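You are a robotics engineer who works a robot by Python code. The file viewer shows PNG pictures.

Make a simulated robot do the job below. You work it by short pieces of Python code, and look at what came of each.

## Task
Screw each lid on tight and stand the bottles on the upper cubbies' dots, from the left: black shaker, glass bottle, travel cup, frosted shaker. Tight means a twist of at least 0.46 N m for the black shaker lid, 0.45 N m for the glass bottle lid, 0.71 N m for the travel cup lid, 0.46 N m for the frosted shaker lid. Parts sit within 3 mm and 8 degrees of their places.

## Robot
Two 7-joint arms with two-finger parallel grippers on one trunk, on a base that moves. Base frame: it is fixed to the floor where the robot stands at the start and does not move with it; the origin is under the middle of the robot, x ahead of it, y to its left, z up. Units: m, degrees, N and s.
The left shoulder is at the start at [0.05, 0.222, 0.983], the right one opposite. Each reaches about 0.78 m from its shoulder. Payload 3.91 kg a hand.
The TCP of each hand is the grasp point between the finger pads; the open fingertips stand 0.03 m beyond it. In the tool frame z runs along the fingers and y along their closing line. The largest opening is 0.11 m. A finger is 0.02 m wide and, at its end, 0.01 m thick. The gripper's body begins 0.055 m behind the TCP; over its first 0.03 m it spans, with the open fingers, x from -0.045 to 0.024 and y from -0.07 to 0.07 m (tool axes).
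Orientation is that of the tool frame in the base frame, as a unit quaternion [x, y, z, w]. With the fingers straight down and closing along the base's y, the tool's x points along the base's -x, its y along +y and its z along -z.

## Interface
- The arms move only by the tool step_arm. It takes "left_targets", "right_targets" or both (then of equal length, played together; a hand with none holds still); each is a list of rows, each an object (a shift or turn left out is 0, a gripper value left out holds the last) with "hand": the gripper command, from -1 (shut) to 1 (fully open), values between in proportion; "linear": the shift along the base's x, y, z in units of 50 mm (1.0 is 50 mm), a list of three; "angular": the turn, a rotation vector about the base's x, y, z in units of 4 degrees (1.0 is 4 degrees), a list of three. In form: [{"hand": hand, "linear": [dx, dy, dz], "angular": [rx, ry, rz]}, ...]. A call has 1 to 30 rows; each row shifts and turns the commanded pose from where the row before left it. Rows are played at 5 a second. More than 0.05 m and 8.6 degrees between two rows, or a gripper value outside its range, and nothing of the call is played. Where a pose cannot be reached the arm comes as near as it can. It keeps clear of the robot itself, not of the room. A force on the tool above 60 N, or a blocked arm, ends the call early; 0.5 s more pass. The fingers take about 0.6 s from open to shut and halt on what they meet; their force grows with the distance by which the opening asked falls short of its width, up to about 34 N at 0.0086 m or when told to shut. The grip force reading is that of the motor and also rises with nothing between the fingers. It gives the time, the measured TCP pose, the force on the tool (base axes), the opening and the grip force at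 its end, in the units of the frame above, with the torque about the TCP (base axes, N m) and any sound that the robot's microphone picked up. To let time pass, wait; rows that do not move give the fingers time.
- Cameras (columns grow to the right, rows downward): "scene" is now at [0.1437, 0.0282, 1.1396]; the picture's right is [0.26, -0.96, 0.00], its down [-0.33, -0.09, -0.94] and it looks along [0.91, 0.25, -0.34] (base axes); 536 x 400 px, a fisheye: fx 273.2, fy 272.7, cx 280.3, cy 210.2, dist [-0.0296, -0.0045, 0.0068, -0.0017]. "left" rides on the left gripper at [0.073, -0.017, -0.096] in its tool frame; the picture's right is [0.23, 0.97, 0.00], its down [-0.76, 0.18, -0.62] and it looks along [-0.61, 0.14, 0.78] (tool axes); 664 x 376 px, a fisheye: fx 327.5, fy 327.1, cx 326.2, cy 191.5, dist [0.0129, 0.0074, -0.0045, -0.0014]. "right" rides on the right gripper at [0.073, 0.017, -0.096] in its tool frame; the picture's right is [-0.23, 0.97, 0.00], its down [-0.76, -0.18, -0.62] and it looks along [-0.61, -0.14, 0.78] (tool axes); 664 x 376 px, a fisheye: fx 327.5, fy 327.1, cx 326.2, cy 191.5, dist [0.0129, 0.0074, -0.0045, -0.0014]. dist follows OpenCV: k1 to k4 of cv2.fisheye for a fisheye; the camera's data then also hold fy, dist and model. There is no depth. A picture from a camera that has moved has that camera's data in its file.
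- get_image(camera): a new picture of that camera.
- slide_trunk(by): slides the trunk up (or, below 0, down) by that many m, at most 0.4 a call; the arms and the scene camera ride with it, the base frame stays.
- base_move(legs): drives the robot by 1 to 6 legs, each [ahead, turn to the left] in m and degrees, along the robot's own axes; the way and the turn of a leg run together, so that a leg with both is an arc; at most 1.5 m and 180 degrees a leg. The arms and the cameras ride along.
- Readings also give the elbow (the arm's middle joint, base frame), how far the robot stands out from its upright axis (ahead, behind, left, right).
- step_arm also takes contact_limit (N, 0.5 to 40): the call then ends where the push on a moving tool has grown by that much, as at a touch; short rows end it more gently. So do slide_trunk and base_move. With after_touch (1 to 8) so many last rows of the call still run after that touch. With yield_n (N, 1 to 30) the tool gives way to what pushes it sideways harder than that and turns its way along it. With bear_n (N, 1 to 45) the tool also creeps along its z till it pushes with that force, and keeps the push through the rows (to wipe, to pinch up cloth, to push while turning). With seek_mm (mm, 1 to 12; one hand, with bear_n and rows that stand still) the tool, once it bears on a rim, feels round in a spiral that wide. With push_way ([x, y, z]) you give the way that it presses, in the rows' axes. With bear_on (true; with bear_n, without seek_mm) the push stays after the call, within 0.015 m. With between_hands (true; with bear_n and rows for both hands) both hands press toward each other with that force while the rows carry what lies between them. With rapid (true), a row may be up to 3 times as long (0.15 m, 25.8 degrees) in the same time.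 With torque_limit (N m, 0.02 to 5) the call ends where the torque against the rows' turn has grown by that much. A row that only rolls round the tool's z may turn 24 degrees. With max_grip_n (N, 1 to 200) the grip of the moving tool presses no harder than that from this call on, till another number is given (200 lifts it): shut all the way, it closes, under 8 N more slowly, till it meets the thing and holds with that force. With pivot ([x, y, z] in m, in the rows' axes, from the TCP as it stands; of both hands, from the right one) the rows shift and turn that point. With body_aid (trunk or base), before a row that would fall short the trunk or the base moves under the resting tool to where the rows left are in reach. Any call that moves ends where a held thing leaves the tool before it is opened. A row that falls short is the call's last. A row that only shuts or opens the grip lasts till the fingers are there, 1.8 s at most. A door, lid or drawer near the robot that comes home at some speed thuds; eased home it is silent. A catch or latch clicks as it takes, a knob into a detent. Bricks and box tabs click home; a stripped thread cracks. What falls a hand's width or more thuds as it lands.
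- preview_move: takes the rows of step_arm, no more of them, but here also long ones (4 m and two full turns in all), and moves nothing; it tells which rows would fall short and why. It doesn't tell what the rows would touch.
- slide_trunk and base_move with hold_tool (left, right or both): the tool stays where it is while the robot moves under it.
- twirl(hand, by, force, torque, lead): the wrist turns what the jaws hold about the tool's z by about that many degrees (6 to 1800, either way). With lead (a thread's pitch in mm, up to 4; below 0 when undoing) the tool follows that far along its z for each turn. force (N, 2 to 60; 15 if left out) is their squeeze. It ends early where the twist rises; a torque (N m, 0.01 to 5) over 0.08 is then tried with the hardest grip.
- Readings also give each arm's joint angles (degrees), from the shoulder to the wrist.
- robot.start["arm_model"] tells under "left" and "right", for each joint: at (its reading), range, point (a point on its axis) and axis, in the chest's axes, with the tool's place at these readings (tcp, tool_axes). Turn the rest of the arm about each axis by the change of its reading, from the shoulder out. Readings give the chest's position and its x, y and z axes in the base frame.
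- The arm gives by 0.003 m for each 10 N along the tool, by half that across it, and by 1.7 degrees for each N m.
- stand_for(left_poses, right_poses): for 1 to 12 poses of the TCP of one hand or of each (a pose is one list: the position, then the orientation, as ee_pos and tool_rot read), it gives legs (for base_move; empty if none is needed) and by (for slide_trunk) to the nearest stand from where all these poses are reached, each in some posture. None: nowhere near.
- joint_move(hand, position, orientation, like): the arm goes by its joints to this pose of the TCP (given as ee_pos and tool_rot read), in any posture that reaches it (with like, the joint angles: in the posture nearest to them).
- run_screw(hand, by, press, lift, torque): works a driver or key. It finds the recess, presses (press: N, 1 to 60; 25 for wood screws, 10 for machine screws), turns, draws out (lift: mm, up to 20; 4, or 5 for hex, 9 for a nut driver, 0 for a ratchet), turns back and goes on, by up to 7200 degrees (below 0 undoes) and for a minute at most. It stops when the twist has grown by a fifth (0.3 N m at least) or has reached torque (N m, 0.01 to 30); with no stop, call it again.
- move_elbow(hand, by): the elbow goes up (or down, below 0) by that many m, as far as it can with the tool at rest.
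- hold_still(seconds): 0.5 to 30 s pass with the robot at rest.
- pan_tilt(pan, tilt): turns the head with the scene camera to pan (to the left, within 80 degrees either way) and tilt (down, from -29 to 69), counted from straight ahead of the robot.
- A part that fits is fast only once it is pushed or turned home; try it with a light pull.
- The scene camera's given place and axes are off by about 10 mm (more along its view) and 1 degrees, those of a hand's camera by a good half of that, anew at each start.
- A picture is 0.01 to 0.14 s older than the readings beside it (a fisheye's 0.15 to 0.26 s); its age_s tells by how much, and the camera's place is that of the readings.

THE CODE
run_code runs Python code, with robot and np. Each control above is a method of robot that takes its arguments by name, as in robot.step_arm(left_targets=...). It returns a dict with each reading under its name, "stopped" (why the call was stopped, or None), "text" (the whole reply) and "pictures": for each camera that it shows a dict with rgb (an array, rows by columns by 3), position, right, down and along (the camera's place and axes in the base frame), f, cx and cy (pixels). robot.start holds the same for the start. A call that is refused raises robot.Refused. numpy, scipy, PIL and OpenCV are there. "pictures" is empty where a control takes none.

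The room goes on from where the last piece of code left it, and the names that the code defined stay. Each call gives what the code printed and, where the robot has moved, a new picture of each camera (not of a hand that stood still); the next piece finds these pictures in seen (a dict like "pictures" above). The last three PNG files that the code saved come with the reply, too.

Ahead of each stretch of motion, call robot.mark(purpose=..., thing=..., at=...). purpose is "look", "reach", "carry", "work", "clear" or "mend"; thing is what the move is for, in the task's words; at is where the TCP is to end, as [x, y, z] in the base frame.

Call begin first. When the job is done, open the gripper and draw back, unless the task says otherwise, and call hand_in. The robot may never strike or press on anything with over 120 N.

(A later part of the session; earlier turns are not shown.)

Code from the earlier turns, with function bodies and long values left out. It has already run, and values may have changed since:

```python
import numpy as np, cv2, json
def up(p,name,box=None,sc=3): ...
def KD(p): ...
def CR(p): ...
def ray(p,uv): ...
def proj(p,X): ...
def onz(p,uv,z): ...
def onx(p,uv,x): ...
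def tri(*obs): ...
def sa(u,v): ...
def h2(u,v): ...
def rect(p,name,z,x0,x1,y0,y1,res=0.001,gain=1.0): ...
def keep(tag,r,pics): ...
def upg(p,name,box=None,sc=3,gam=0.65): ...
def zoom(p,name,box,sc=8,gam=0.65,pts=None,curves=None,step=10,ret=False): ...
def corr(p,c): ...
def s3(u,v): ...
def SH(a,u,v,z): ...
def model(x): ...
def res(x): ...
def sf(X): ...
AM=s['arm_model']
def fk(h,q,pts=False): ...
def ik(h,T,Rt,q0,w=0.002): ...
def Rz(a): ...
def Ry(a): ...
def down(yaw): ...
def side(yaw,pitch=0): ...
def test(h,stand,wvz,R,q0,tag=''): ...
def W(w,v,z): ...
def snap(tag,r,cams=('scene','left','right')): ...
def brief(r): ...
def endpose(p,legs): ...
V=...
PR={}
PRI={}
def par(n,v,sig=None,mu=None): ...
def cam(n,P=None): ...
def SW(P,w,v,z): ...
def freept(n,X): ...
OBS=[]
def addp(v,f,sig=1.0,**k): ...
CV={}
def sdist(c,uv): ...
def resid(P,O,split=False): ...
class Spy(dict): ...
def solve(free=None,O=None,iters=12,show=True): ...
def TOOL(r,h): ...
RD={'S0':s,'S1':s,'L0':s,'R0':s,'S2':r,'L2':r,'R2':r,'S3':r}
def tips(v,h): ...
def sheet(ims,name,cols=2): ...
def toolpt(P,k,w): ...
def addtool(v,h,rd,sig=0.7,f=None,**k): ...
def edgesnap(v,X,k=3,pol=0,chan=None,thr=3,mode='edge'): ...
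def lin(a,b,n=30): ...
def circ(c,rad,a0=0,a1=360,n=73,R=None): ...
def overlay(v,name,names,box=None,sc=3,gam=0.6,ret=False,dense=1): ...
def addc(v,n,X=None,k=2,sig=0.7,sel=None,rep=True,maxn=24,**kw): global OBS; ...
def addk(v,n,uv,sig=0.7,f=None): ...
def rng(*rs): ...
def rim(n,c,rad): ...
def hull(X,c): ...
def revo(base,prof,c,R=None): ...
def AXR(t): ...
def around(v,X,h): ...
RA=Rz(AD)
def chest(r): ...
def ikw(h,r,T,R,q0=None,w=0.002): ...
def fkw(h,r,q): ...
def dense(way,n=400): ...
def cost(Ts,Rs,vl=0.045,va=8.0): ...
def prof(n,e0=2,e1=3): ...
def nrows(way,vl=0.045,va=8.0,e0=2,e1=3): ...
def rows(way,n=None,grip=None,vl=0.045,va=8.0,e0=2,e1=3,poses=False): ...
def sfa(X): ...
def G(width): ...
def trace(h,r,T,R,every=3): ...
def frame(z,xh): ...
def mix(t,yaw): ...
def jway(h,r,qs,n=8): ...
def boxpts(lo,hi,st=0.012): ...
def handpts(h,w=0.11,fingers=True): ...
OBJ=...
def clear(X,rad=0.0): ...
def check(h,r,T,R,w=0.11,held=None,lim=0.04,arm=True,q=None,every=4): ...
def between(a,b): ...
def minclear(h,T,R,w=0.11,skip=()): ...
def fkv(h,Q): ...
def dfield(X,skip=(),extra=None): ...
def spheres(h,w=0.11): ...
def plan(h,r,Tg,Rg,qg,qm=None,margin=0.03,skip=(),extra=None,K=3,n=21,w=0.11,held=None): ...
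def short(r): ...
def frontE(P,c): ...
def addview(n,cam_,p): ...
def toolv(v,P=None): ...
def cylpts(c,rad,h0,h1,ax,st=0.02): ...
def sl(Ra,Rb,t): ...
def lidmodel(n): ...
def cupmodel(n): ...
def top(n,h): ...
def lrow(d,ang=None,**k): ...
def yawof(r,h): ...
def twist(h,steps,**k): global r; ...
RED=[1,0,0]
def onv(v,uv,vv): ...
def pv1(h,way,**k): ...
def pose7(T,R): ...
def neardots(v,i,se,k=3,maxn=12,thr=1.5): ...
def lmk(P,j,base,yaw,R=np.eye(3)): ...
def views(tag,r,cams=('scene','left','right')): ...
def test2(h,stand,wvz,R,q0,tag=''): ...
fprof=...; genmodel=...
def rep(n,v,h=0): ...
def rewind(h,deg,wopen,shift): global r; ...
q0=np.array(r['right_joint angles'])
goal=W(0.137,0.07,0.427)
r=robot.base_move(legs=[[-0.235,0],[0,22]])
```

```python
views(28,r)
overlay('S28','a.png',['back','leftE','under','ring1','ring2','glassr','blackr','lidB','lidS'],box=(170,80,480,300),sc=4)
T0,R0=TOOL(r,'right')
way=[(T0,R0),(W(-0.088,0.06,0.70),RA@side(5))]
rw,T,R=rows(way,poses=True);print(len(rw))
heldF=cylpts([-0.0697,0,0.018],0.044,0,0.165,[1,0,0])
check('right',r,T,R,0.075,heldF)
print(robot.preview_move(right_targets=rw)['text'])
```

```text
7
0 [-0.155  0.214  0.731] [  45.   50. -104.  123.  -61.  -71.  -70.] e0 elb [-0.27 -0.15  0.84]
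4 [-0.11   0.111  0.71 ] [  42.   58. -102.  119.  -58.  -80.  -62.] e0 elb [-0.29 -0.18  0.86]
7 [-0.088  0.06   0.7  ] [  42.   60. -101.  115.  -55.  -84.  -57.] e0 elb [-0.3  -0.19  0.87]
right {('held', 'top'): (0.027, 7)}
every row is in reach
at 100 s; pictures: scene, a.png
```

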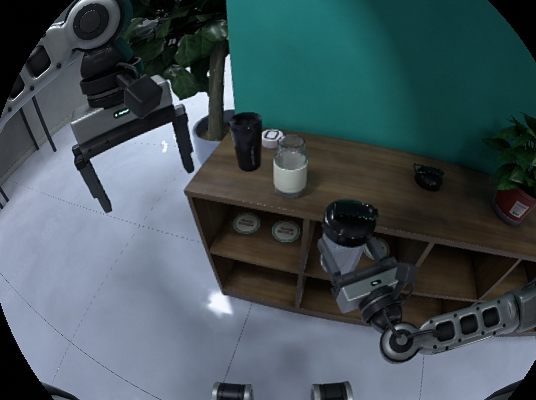

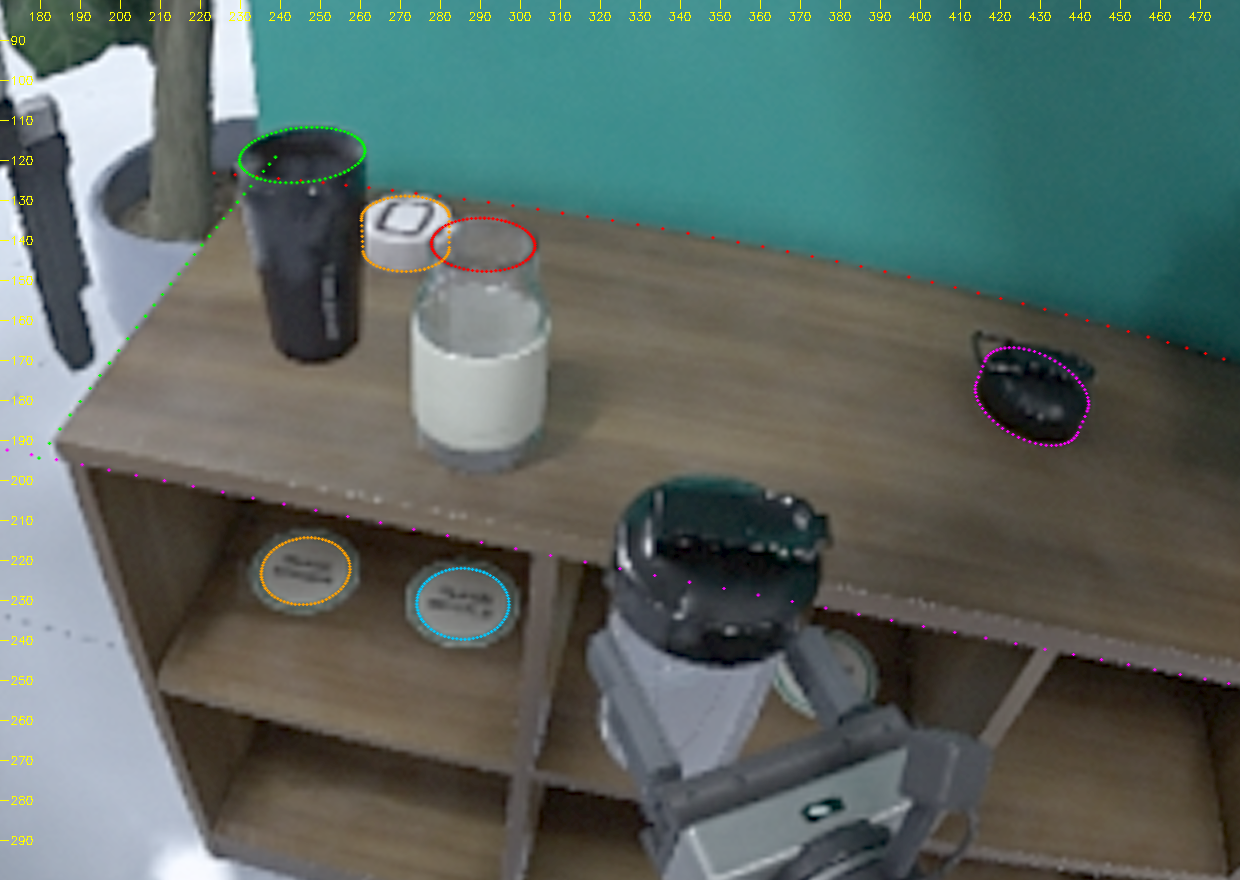

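```python
r=robot.step_arm(right_targets=rw);short(r)
r=robot.slide_trunk(by=-0.22);short(r);print(sfa(r['chest position']),r['trunk travel left (down, up)'])
views(29,r)
```

```text
t 102.1 stopped: None
left [-0.259   0.4868  0.931 ] z [ 0.002  0.001 -1.   ] x [-0.63  -0.777 -0.002] w 0.1103 g 0.1 F [-0.2, 0.4, 1.1] M [0.0, -0.03, 0.01] 
   q [106.7, 47.6, -82.0, 114.5, 109.0, -103.4, 106.0] elb [-0.436  0.705  1.047]
right [-0.0893  0.0583  0.6995] z [ 0.996  0.085 -0.   ] x [ 0. -0.  1.] w 0.0748 g 33.5 F [0.3, 0.4, -1.0] M [-0.02, 0.02, -0.01] 
   q [40.1, 61.7, -97.9, 117.1, -54.8, -83.1, -59.2] elb [-0.301 -0.197  0.858]
  >> right joints allow a turn about the tool's z of: [240.0, -120.0]
t 105.4 stopped: None
left [-0.2596  0.4864  0.7097] z [ 0.002  0.001 -1.   ] x [-0.63  -0.777 -0.002] w 0.1103 g 0.0 F [0.0, 0.1, -0.9] M [0.03, 0.01, 0.0] 
   q [106.3, 47.6, -82.0, 114.6, 108.7, -103.2, 106.0] elb [-0.434  0.705  0.829]
right [-0.0881  0.0593  0.4812] z [0.996 0.088 0.   ] x [-0.  0.  1.] w 0.0748 g 34.4 F [0.2, 0.8, -1.0] M [0.0, 0.03, 0.01] 
   q [40.5, 61.4, -98.7, 116.6, -54.9, -83.3, -58.7] elb [-0.304 -0.194  0.643]
[-0.5705  0.2239  0.7661] [-0.006, 0.476]
at 105 s; pictures: scene, right, left
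```

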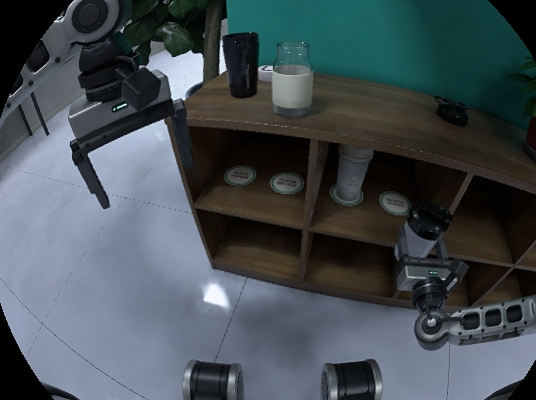

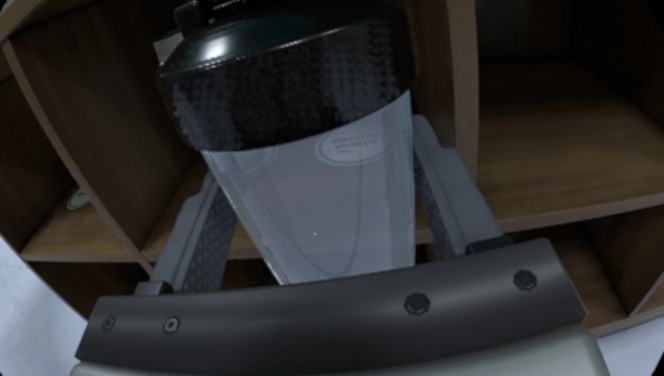

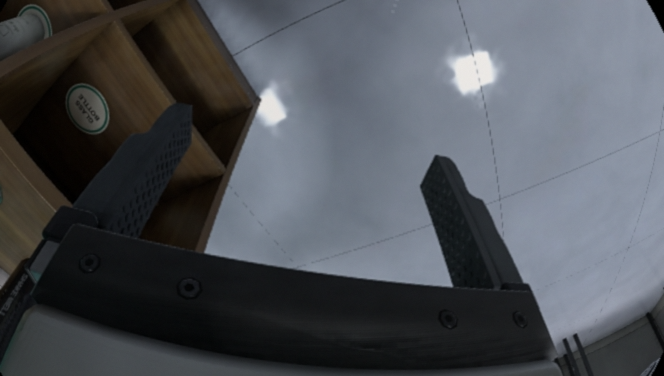

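```python
T0,R0=TOOL(r,'right')
PR['F29']=np.r_[T0+R0@[-0.0697,0,0.018],0,0]
genmodel('F29',fprof)
print(PRI.get('F23'), PR['A23'][2]-PR['F23'][2], PR['lidA'])
PR['hA']=np.array([0.1275])
CV['F29l']=lambda P,c:circ(P['F29'][:3]+AXR(P['F29'][3:])[:,2]*P['hA'][0],P['lidA'][2],n=181,R=AXR(P['F29'][3:]))
CV['F29b']=lambda P,c:circ(P['F29'][:3]+AXR(P['F29'][3:])[:,2]*0.002,0.0362,n=181,R=AXR(P['F29'][3:]))
a=overlay('R29','a.png',['F29','F29l','F29b','ringN4','dotN4'],box=(120,0,500,320),sc=3,ret=True)
b=overlay('S29','a.png',['F29','F29l','F29b','ringN4','dotN4','ringN3'],box=(320,160,480,300),sc=7,ret=True)
sheet([a,b],'a.png')
```

```text
(array([0.5716, 0.2556, 0.6361, 0.    , 0.    ]), array([0.003 , 0.003 , 0.0005, 0.01  , 0.01  ])) 0.13442412616312527 [0.6274 0.2107 0.0439 0.0237 0.0434]
at 105 s; pictures: none, as the robot has not moved
```

View /workdir/runs/start0/a.png

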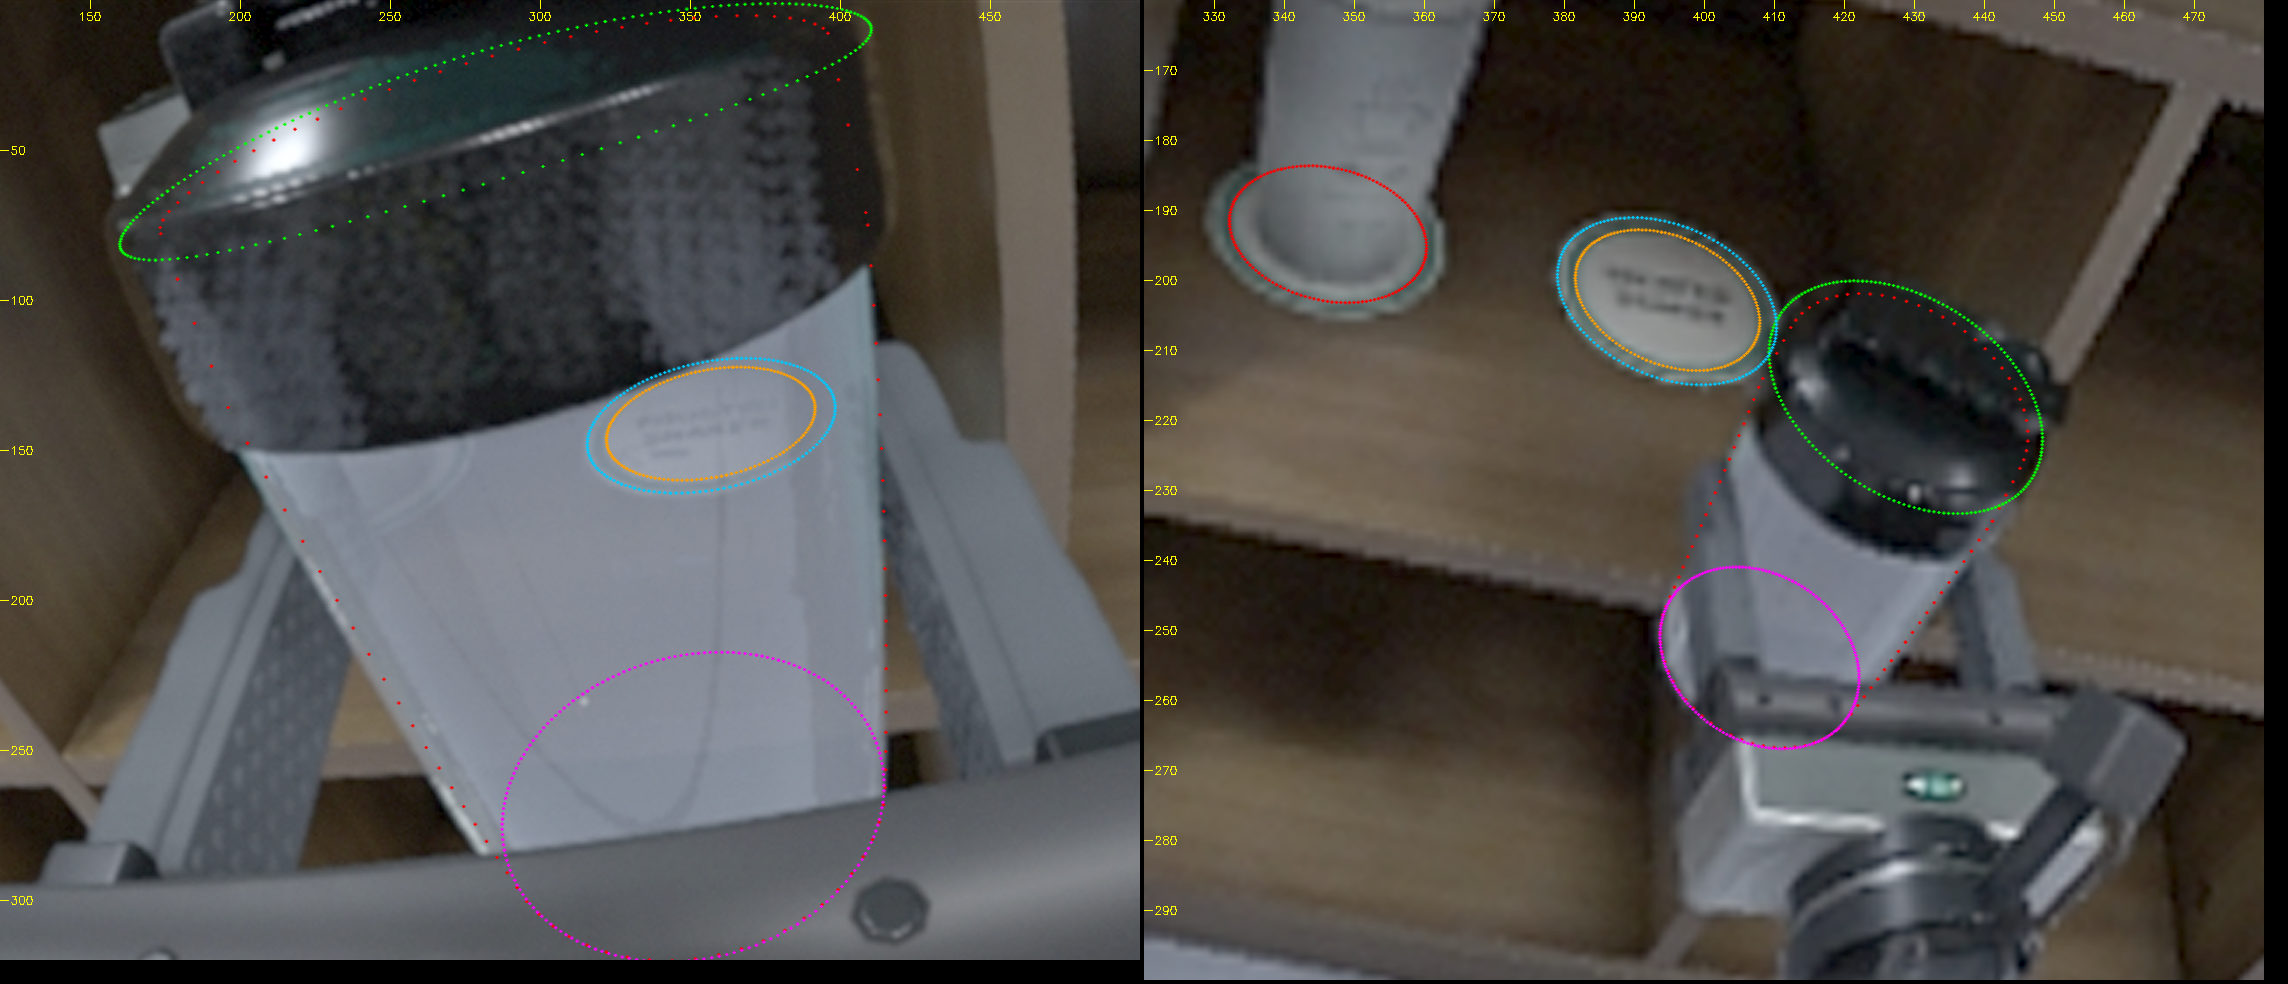

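```python
ims=[zoom(V[v][1],'x',(120,0,500,320),2,0.6,ret=True,step=50) for v in ('R24','R25','R26','R27','R28','R29')]
sheet(ims,'a.png',3)
for v in ('R23','R24','R25','R26','R27'): print(v,sfa(TOOL(RD[v],'right')[0]),RD[v]['right_gripper_width'])
```

```text
R23 [0.0486 0.1075 0.7044] 0.0748
R24 [0.0498 0.107  0.7043] 0.0748
R25 [0.0499 0.1069 0.7042] 0.0748
R26 [0.0497 0.1069 0.7042] 0.0748
R27 [0.0452 0.0293 0.7302] 0.0748
at 105 s; pictures: none, as the robot has not moved
```

View /workdir/runs/start0/a.png

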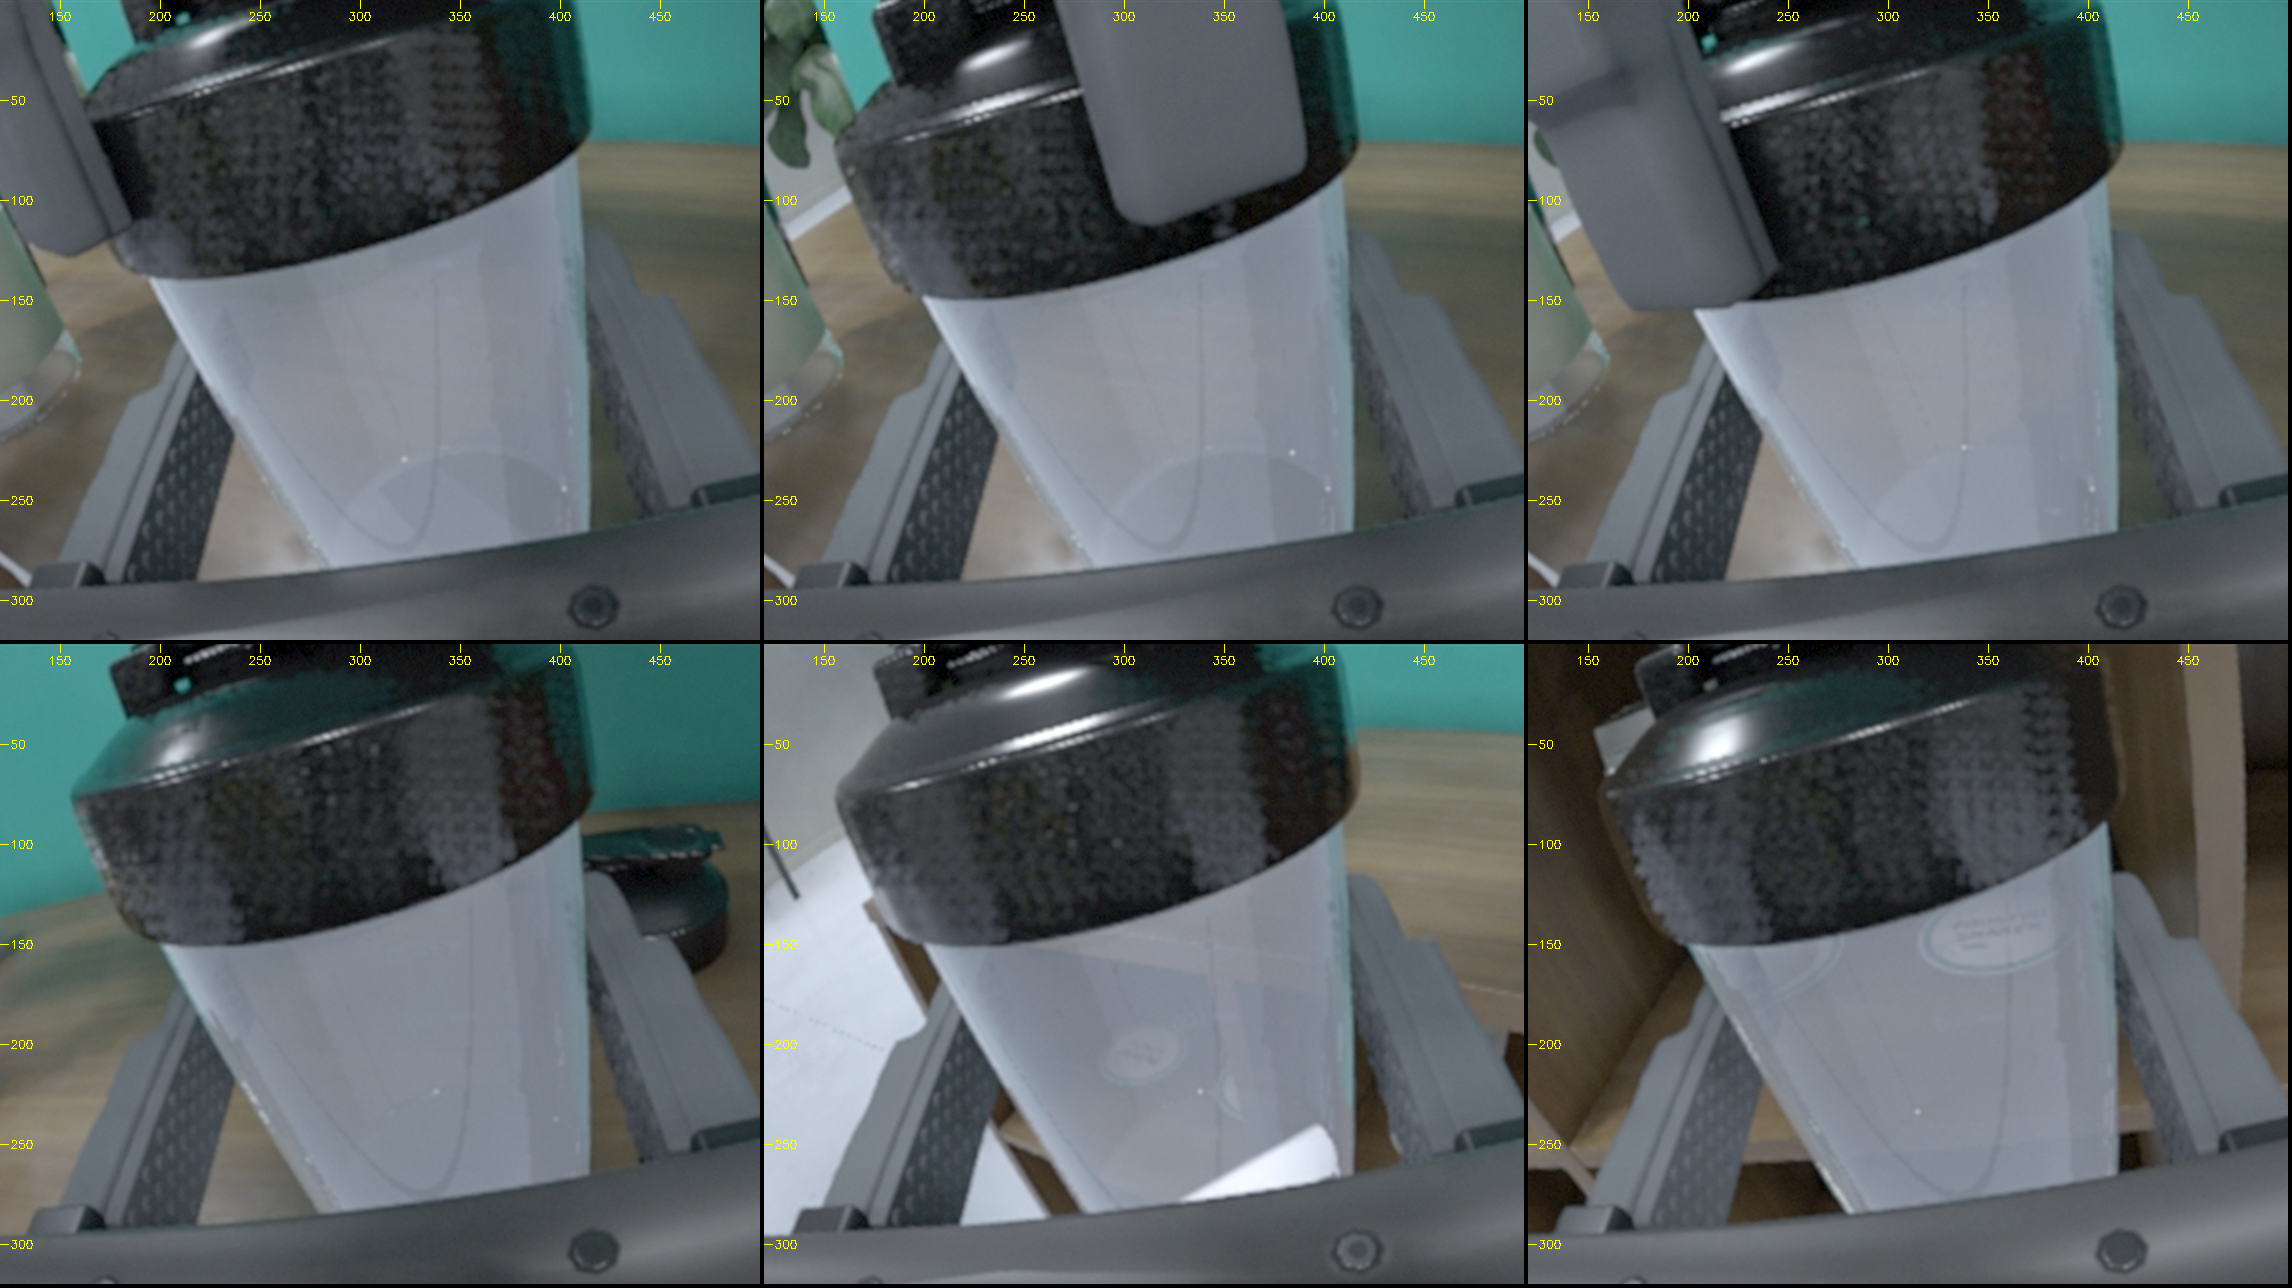

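```python
print([ (o[0],o[2],len(o[3])) for o in OBS if o[0] in('R23','S23','L23','R21','R15','R14','S16')])
PR['hA']=np.array([0.1075]);PRI['hA']=(PR['hA'].copy(),np.array([0.003]))
PRI['F29']=(PR['F29'].copy(),np.array([.003,.003,.002,.02,.02]))
CV['F23l']=lambda P,c:circ(P['F23'][:3]+AXR(P['F23'][3:])[:,2]*P['hA'][0],P['lidA'][2],n=181,R=AXR(P['F23'][3:]))
a=overlay('R29','a.png',['F29','F29l'],box=(120,0,500,320),sc=3,ret=True)
b=overlay('R26','a.png',['F23','F23l'],box=(120,0,500,320),sc=3,ret=True)
sheet([a,b],'a.png')
```

```text
[('R14', 'ringN4', 12), ('R14', 'dotN4', 12), ('R14', 'ringN3', 8), ('R14', 'dotN3', 8), ('R15', 'ringN4', 12), ('R15', 'dotN4', 12), ('R15', 'ringN3', 8), ('R15', 'dotN3', 8), ('S16', 'cup16', 16), ('S16', 'ring1', 16), ('S16', 'ring2', 16), ('S16', 'ring3', 16), ('S16', 'ring4', 16), ('R15', 'lmR150', 2), ('R15', 'lmR151', 2), ('R15', 'lmR152', 2), ('R15', 'lmR153', 2), ('R15', 'lmR154', 2), ('R15', 'lmR155', 2), ('R15', 'lmR156', 2), ('R15', 'lmR157', 2), ('R15', 'cup15', 17), ('R21', 'F21', 10), ('R21', 'F21r', 9), ('R21', 'back', 6), ('R21', 'lidB', 16), ('L23', 'A23', 18), ('R23', 'A23', 9), ('R23', 'F23', 10), ('R23', 'F23r', 8), ('S23', 'A23', 24), ('S23', 'F23', 20), ('L23', 'F23', 12), ('S23', 'lidB', 22), ('S23', 'glassr', 24), ('R23', 'lidB', 16)]
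at 105 s; pictures: none, as the robot has not moved
```

View /workdir/runs/start0/a.png

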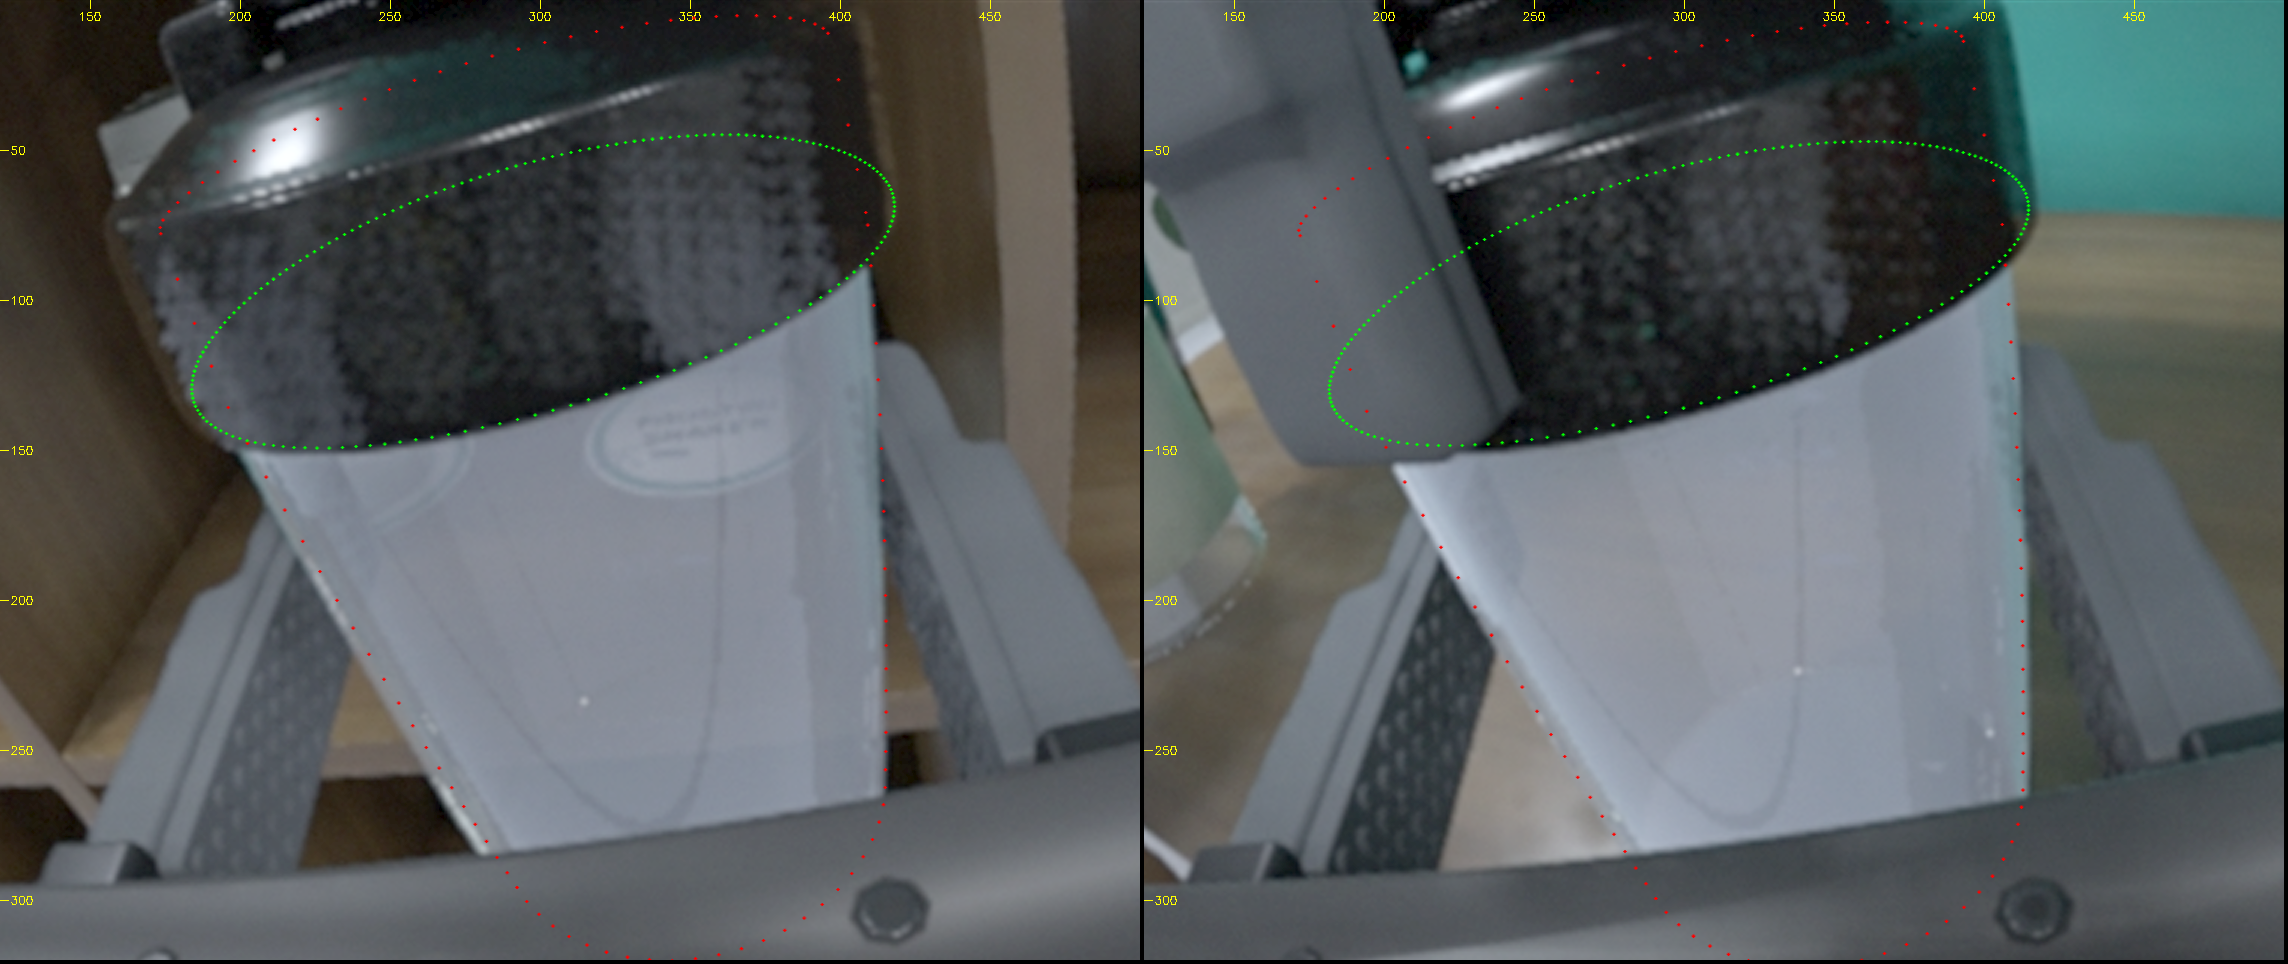

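```python
def dn(X,m=6):
    X=np.array(X);t=np.arange(len(X));tt=np.linspace(0,len(X)-1,len(X)*m);return np.stack([np.interp(tt,t,X[:,i]) for i in range(3)],1)
PR['F26']=np.r_[(lambda T,R:T+R@[-0.069,0,0.018])(*TOOL(RD['R26'],'right')),0,0];PR['F26'][2]=0.6361
genmodel('F26',fprof);PRI['F26']=(PR['F26'].copy(),np.array([.003,.003,.0003,.003,.003]))
CV['F26l']=lambda P,c:circ(P['F26'][:3]+AXR(P['F26'][3:])[:,2]*P['hA'][0],P['lidA'][2],n=181,R=AXR(P['F26'][3:]))
for v,n in (('R29','F29'),('R26','F26')):
    print(addc(v,n,X=dn(CV[n](PR,cam(v))),k=4,sel=lambda x,y:((x<290)&(y>160)&(y<275))|((x>400)&(y>95)&(y<255)),maxn=30))
    print(addc(v,n+'l',k=4,sel=lambda x,y:(y>150-(x-200)*0.32)&(x>240)&(x<405),maxn=20))
print(addc('S29','F29',X=dn(CV['F29'](PR,cam('S29'))),k=2,sel=lambda x,y:((x<397)&(y>246)&(y<258))|((x>424)&(y>243)&(y<255))|((x<410)&(y>220)&(y<226)),maxn=14))
neardots('R29','4',lambda x,y:y>138,k=3,thr=0.8)
for i in '1234': addc('S29','ring'+i,k=1.5,pol=1,chan=RED,maxn=16,sel=(lambda x,y:y>192) if i=='3' else (lambda x,y:x<405))
solve(['F29','F26','hA','v_S29','v_R29'],show=['F29','F26','hA','v_S29','v_R29'])
rep('F29','R29',0.127);rep('F26','R26',0.127)
a=overlay('R29','a.png',['F29','F29l','ringN4','dotN4'],box=(120,0,500,320),sc=3,ret=True)
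b=overlay('S29','a.png',['F29','F29l','ring4','ring3'],box=(320,160,480,300),sc=7,ret=True)
sheet([a,b],'a.png')
```

```text
30
20
30
20
14
v_S29 [-0.0003  0.0001  0.0005 -0.0001  0.0001  0.0001] +- [0.8 0.8 1.3 0.6 0.6 0.5]
v_R29 [ 0.0017  0.0014 -0.0001  0.0006 -0.0006 -0.0001] +- [1.2 1.2 1.7 0.4 0.4 0.5]
F29 [ 0.4495  0.1692  0.4118 -0.001   0.0115] +- [0.6 0.4 0.6 3.4 5.7]
hA [0.1074] +- [0.3]
F26 [ 0.5711  0.2539  0.6361 -0.0004 -0.    ] +- [0.2 0.2 0.3 2.3 2.2]
rms 0.72 202
F29 base [-0.0722  0.0607  0.4118] top [-0.0708  0.0605  0.5387] tilt deg [ 0.7 -0.1] in tool [-0.0701 -0.0003  0.017 ] [1.    0.003 0.013]
F26 base [0.0656 0.115  0.6361] top [0.0656 0.115  0.7631] tilt deg [0. 0.] in tool [-0.0702 -0.0002  0.017 ] [1.    0.001 0.014]
at 105 s; pictures: none, as the robot has not moved
```

View /workdir/runs/start0/a.png

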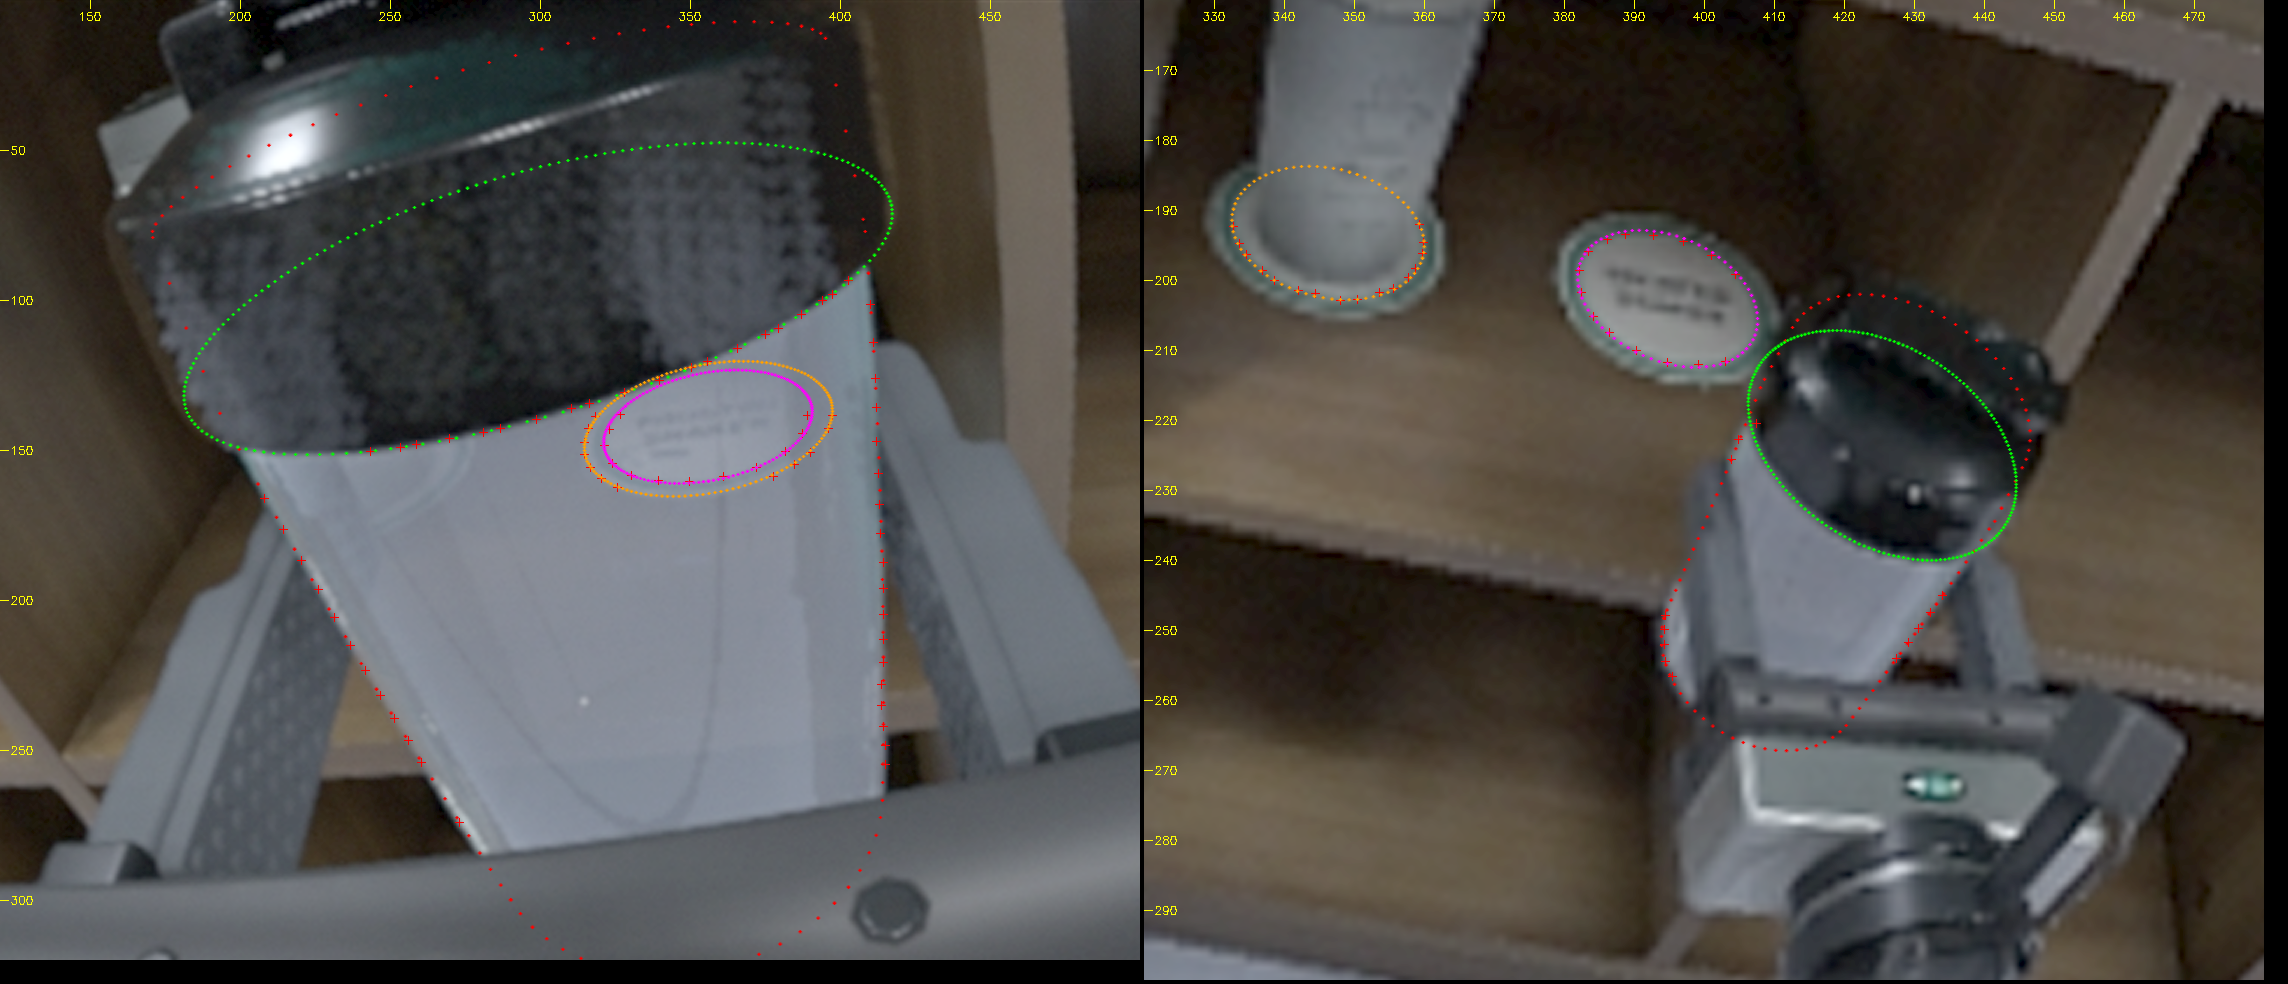

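```python
inT=np.array([-0.0701,-0.0003,0.017])
Rg=RA@side(-1,-0.7);print(Rg@[1,0.003,0.013])
Tg=np.r_[PR['dot4'],0.357+0.007]-Rg@inT;print(sfa(Tg))
T0,R0=TOOL(r,'right')
way=[(T0,R0),(W(0.0,0.068,0.455),RA@side(1,-0.4)),(W(0.08,0.070,0.440),Rg),(Tg,Rg)]
rw,T,R=rows(way,poses=True,vl=0.035);print(len(rw))
heldF=cylpts(inT,0.044,0,0.165,[1,0,0])
check('right',r,T,R,0.075,heldF)
print(robot.preview_move(right_targets=rw)['text'])
```

```text
[ 0.0014 -0.0028  1.0001]
[0.1372 0.0698 0.4339]
10
0 [-0.088  0.059  0.481] [ 41.  61. -99. 117. -55. -83. -59.] e0 elb [-0.3  -0.2   0.64]
4 [0.    0.068 0.455] [ 46.  51. -96.  97. -48. -76. -55.] e0 elb [-0.27 -0.15  0.62]
8 [0.114 0.07  0.436] [ 53.  38. -96.  65. -45. -61. -45.] e0 elb [-0.23 -0.09  0.61]
10 [0.137 0.07  0.434] [ 54.  34. -97.  57. -45. -57. -42.] e0 elb [-0.23 -0.07  0.61]
right {('hand', 'floor'): (0.027, 10), ('hand', 'div2'): (0.012, 6), ('held', 'floor'): (0.003, 10), ('held', 'div2'): (0.036, 3)}
every row is in reach
at 105 s; pictures: scene
```

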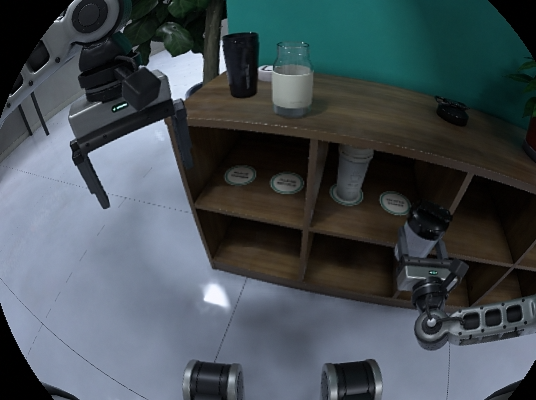

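```python
r=robot.step_arm(right_targets=rw);short(r);views(30,r,('scene','right'))
T0,R0=TOOL(r,'right');PR['F30']=np.r_[T0+R0@inT,0,0];genmodel('F30',fprof)
a=overlay('R30','a.png',['F30','ringN4','dotN4','ringN3','dotN3'],box=(20,0,560,330),sc=2.5,ret=True)
b=overlay('S30','a.png',['F30','ring4','ring3'],box=(320,130,460,260),sc=6.5,ret=True)
sheet([a,b],'a.png')
```

```text
t 108.4 stopped: None
left [-0.2596  0.4865  0.7092] z [ 0.  0. -1.] x [-0.63  -0.777  0.   ] w 0.1103 g 0.1 F [0.1, -0.2, -0.3] M [0.01, -0.04, -0.02] 
   q [106.3, 47.6, -81.9, 114.5, 108.7, -103.3, 106.0] elb [-0.433  0.704  0.828]
right [0.1371 0.0703 0.4315] z [ 1.    -0.018  0.012] x [-0.012 -0.001  1.   ] w 0.0748 g 33.9 F [0.5, 0.7, -1.2] M [0.0, -0.01, 0.02] 
   q [51.3, 34.2, -90.8, 57.0, -48.3, -55.2, -43.8] elb [-0.23  -0.071  0.603]
  >> right joints allow a turn about the tool's z of: [230.0, -150.0]
at 108 s; pictures: scene, right
```

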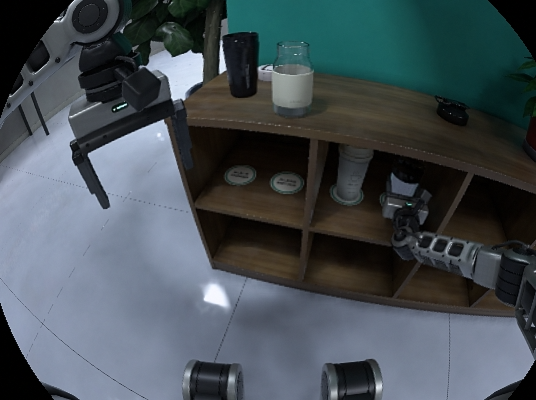

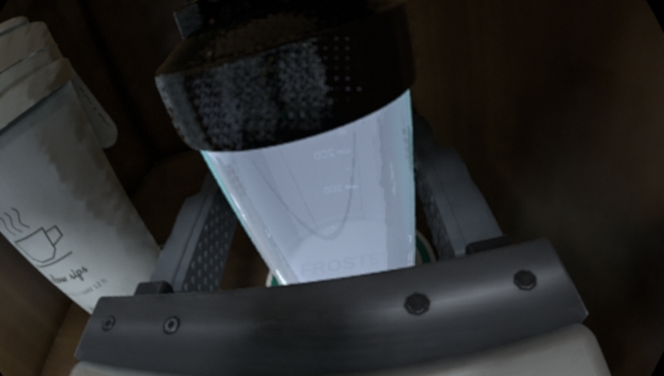

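View /workdir/runs/start0/a.png

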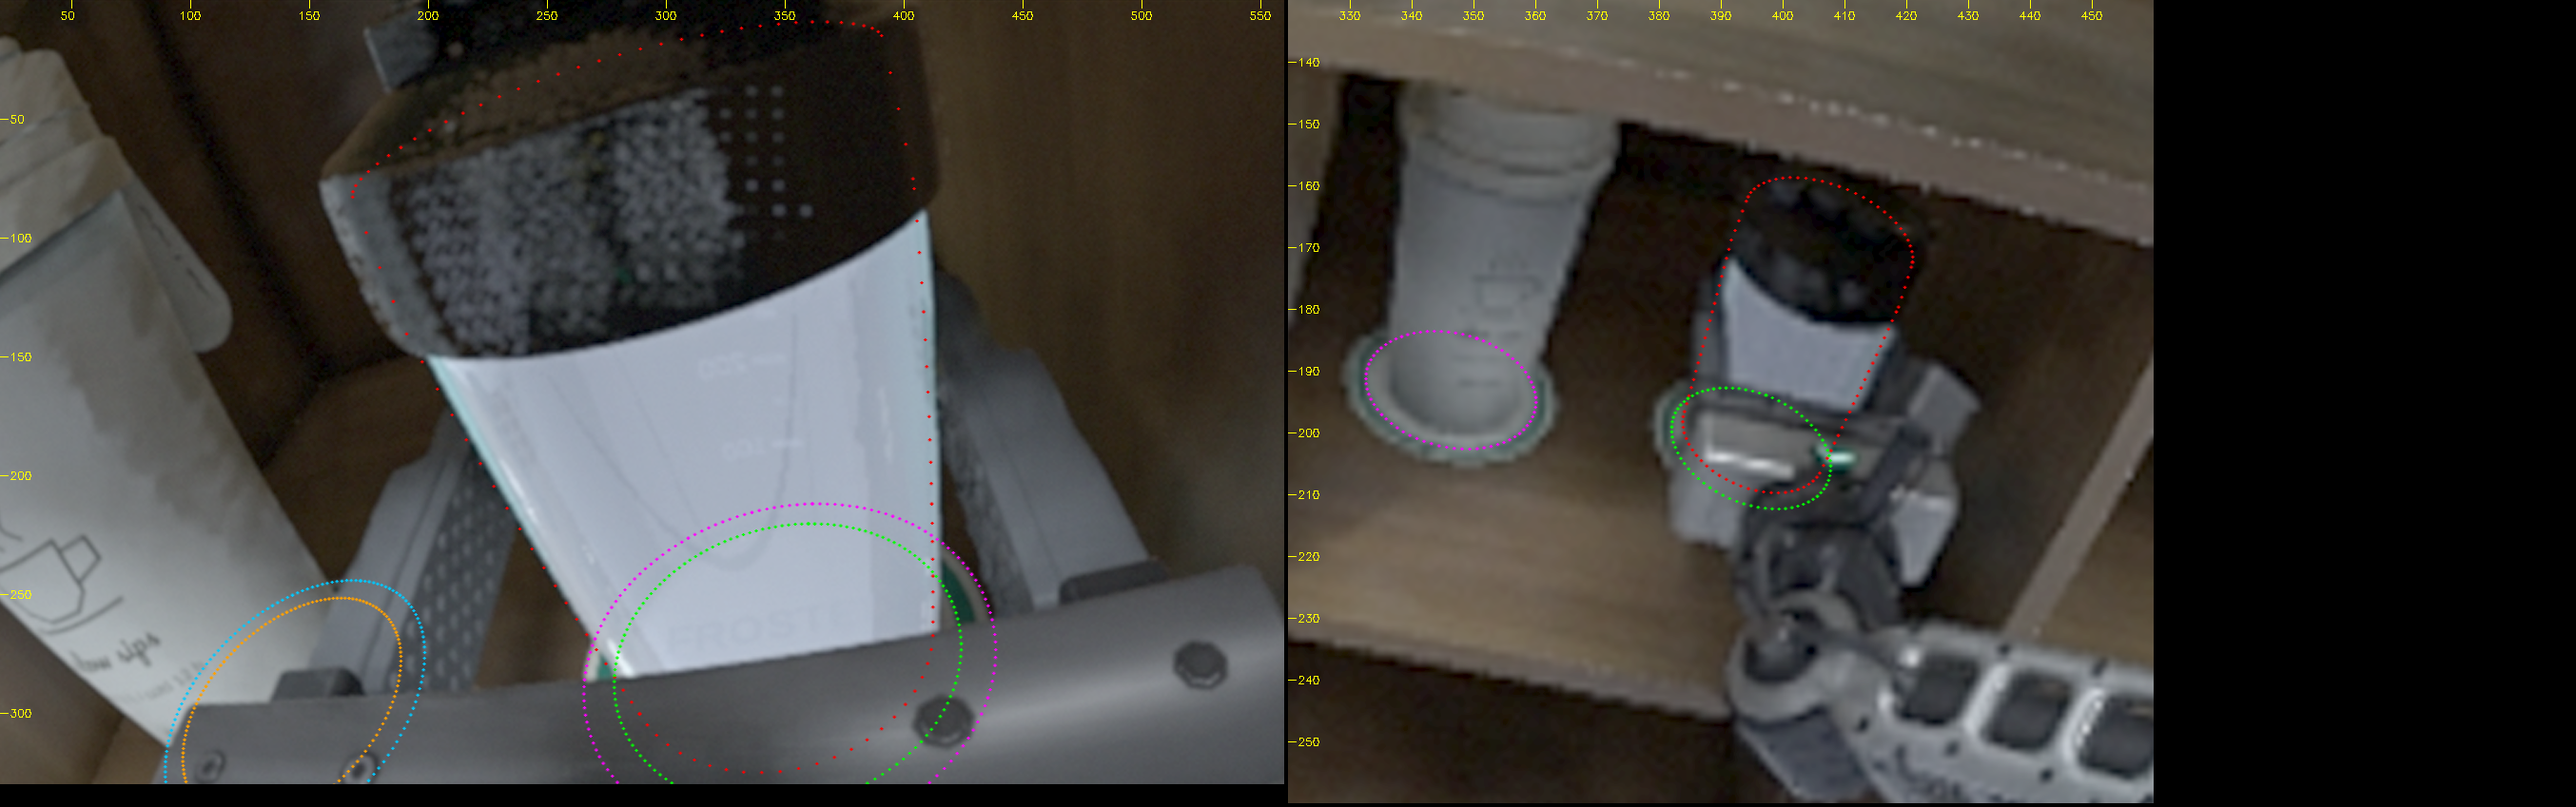

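```python
im=V['R30'][1]['rgb'].astype(float)
x0,y0,x1,y1=250,200,450,300
sub=im[y0:y1,x0:x1];g=sub[...,1]-sub[...,0]
lum=sub.mean(2)
from scipy.ndimage import gaussian_filter
o1=np.clip((gaussian_filter(g,0.8)-np.median(g))*18+128,0,255).astype(np.uint8);o2=np.clip((gaussian_filter(lum,0.8)-gaussian_filter(lum,6))*25+128,0,255).astype(np.uint8)
full=lambda o:np.pad(np.repeat(o[...,None],3,2),((y0,0),(x0,0),(0,0)))
c=cam('R30');cs=[proj(c,CV[n](PR,c)) for n in('ringN4','dotN4')]
sheet([zoom(np.ascontiguousarray(full(o1)),'x',(x0,y0,x1,y1),7,1,curves=cs,ret=True),zoom(np.ascontiguousarray(full(o2)),'x',(x0,y0,x1,y1),7,1,curves=cs,ret=True),zoom(V['R30'][1],'x',(x0,y0,x1,y1),7,0.6,curves=cs,ret=True)],'a.png',1)
```

```text
at 108 s; pictures: none, as the robot has not moved
```

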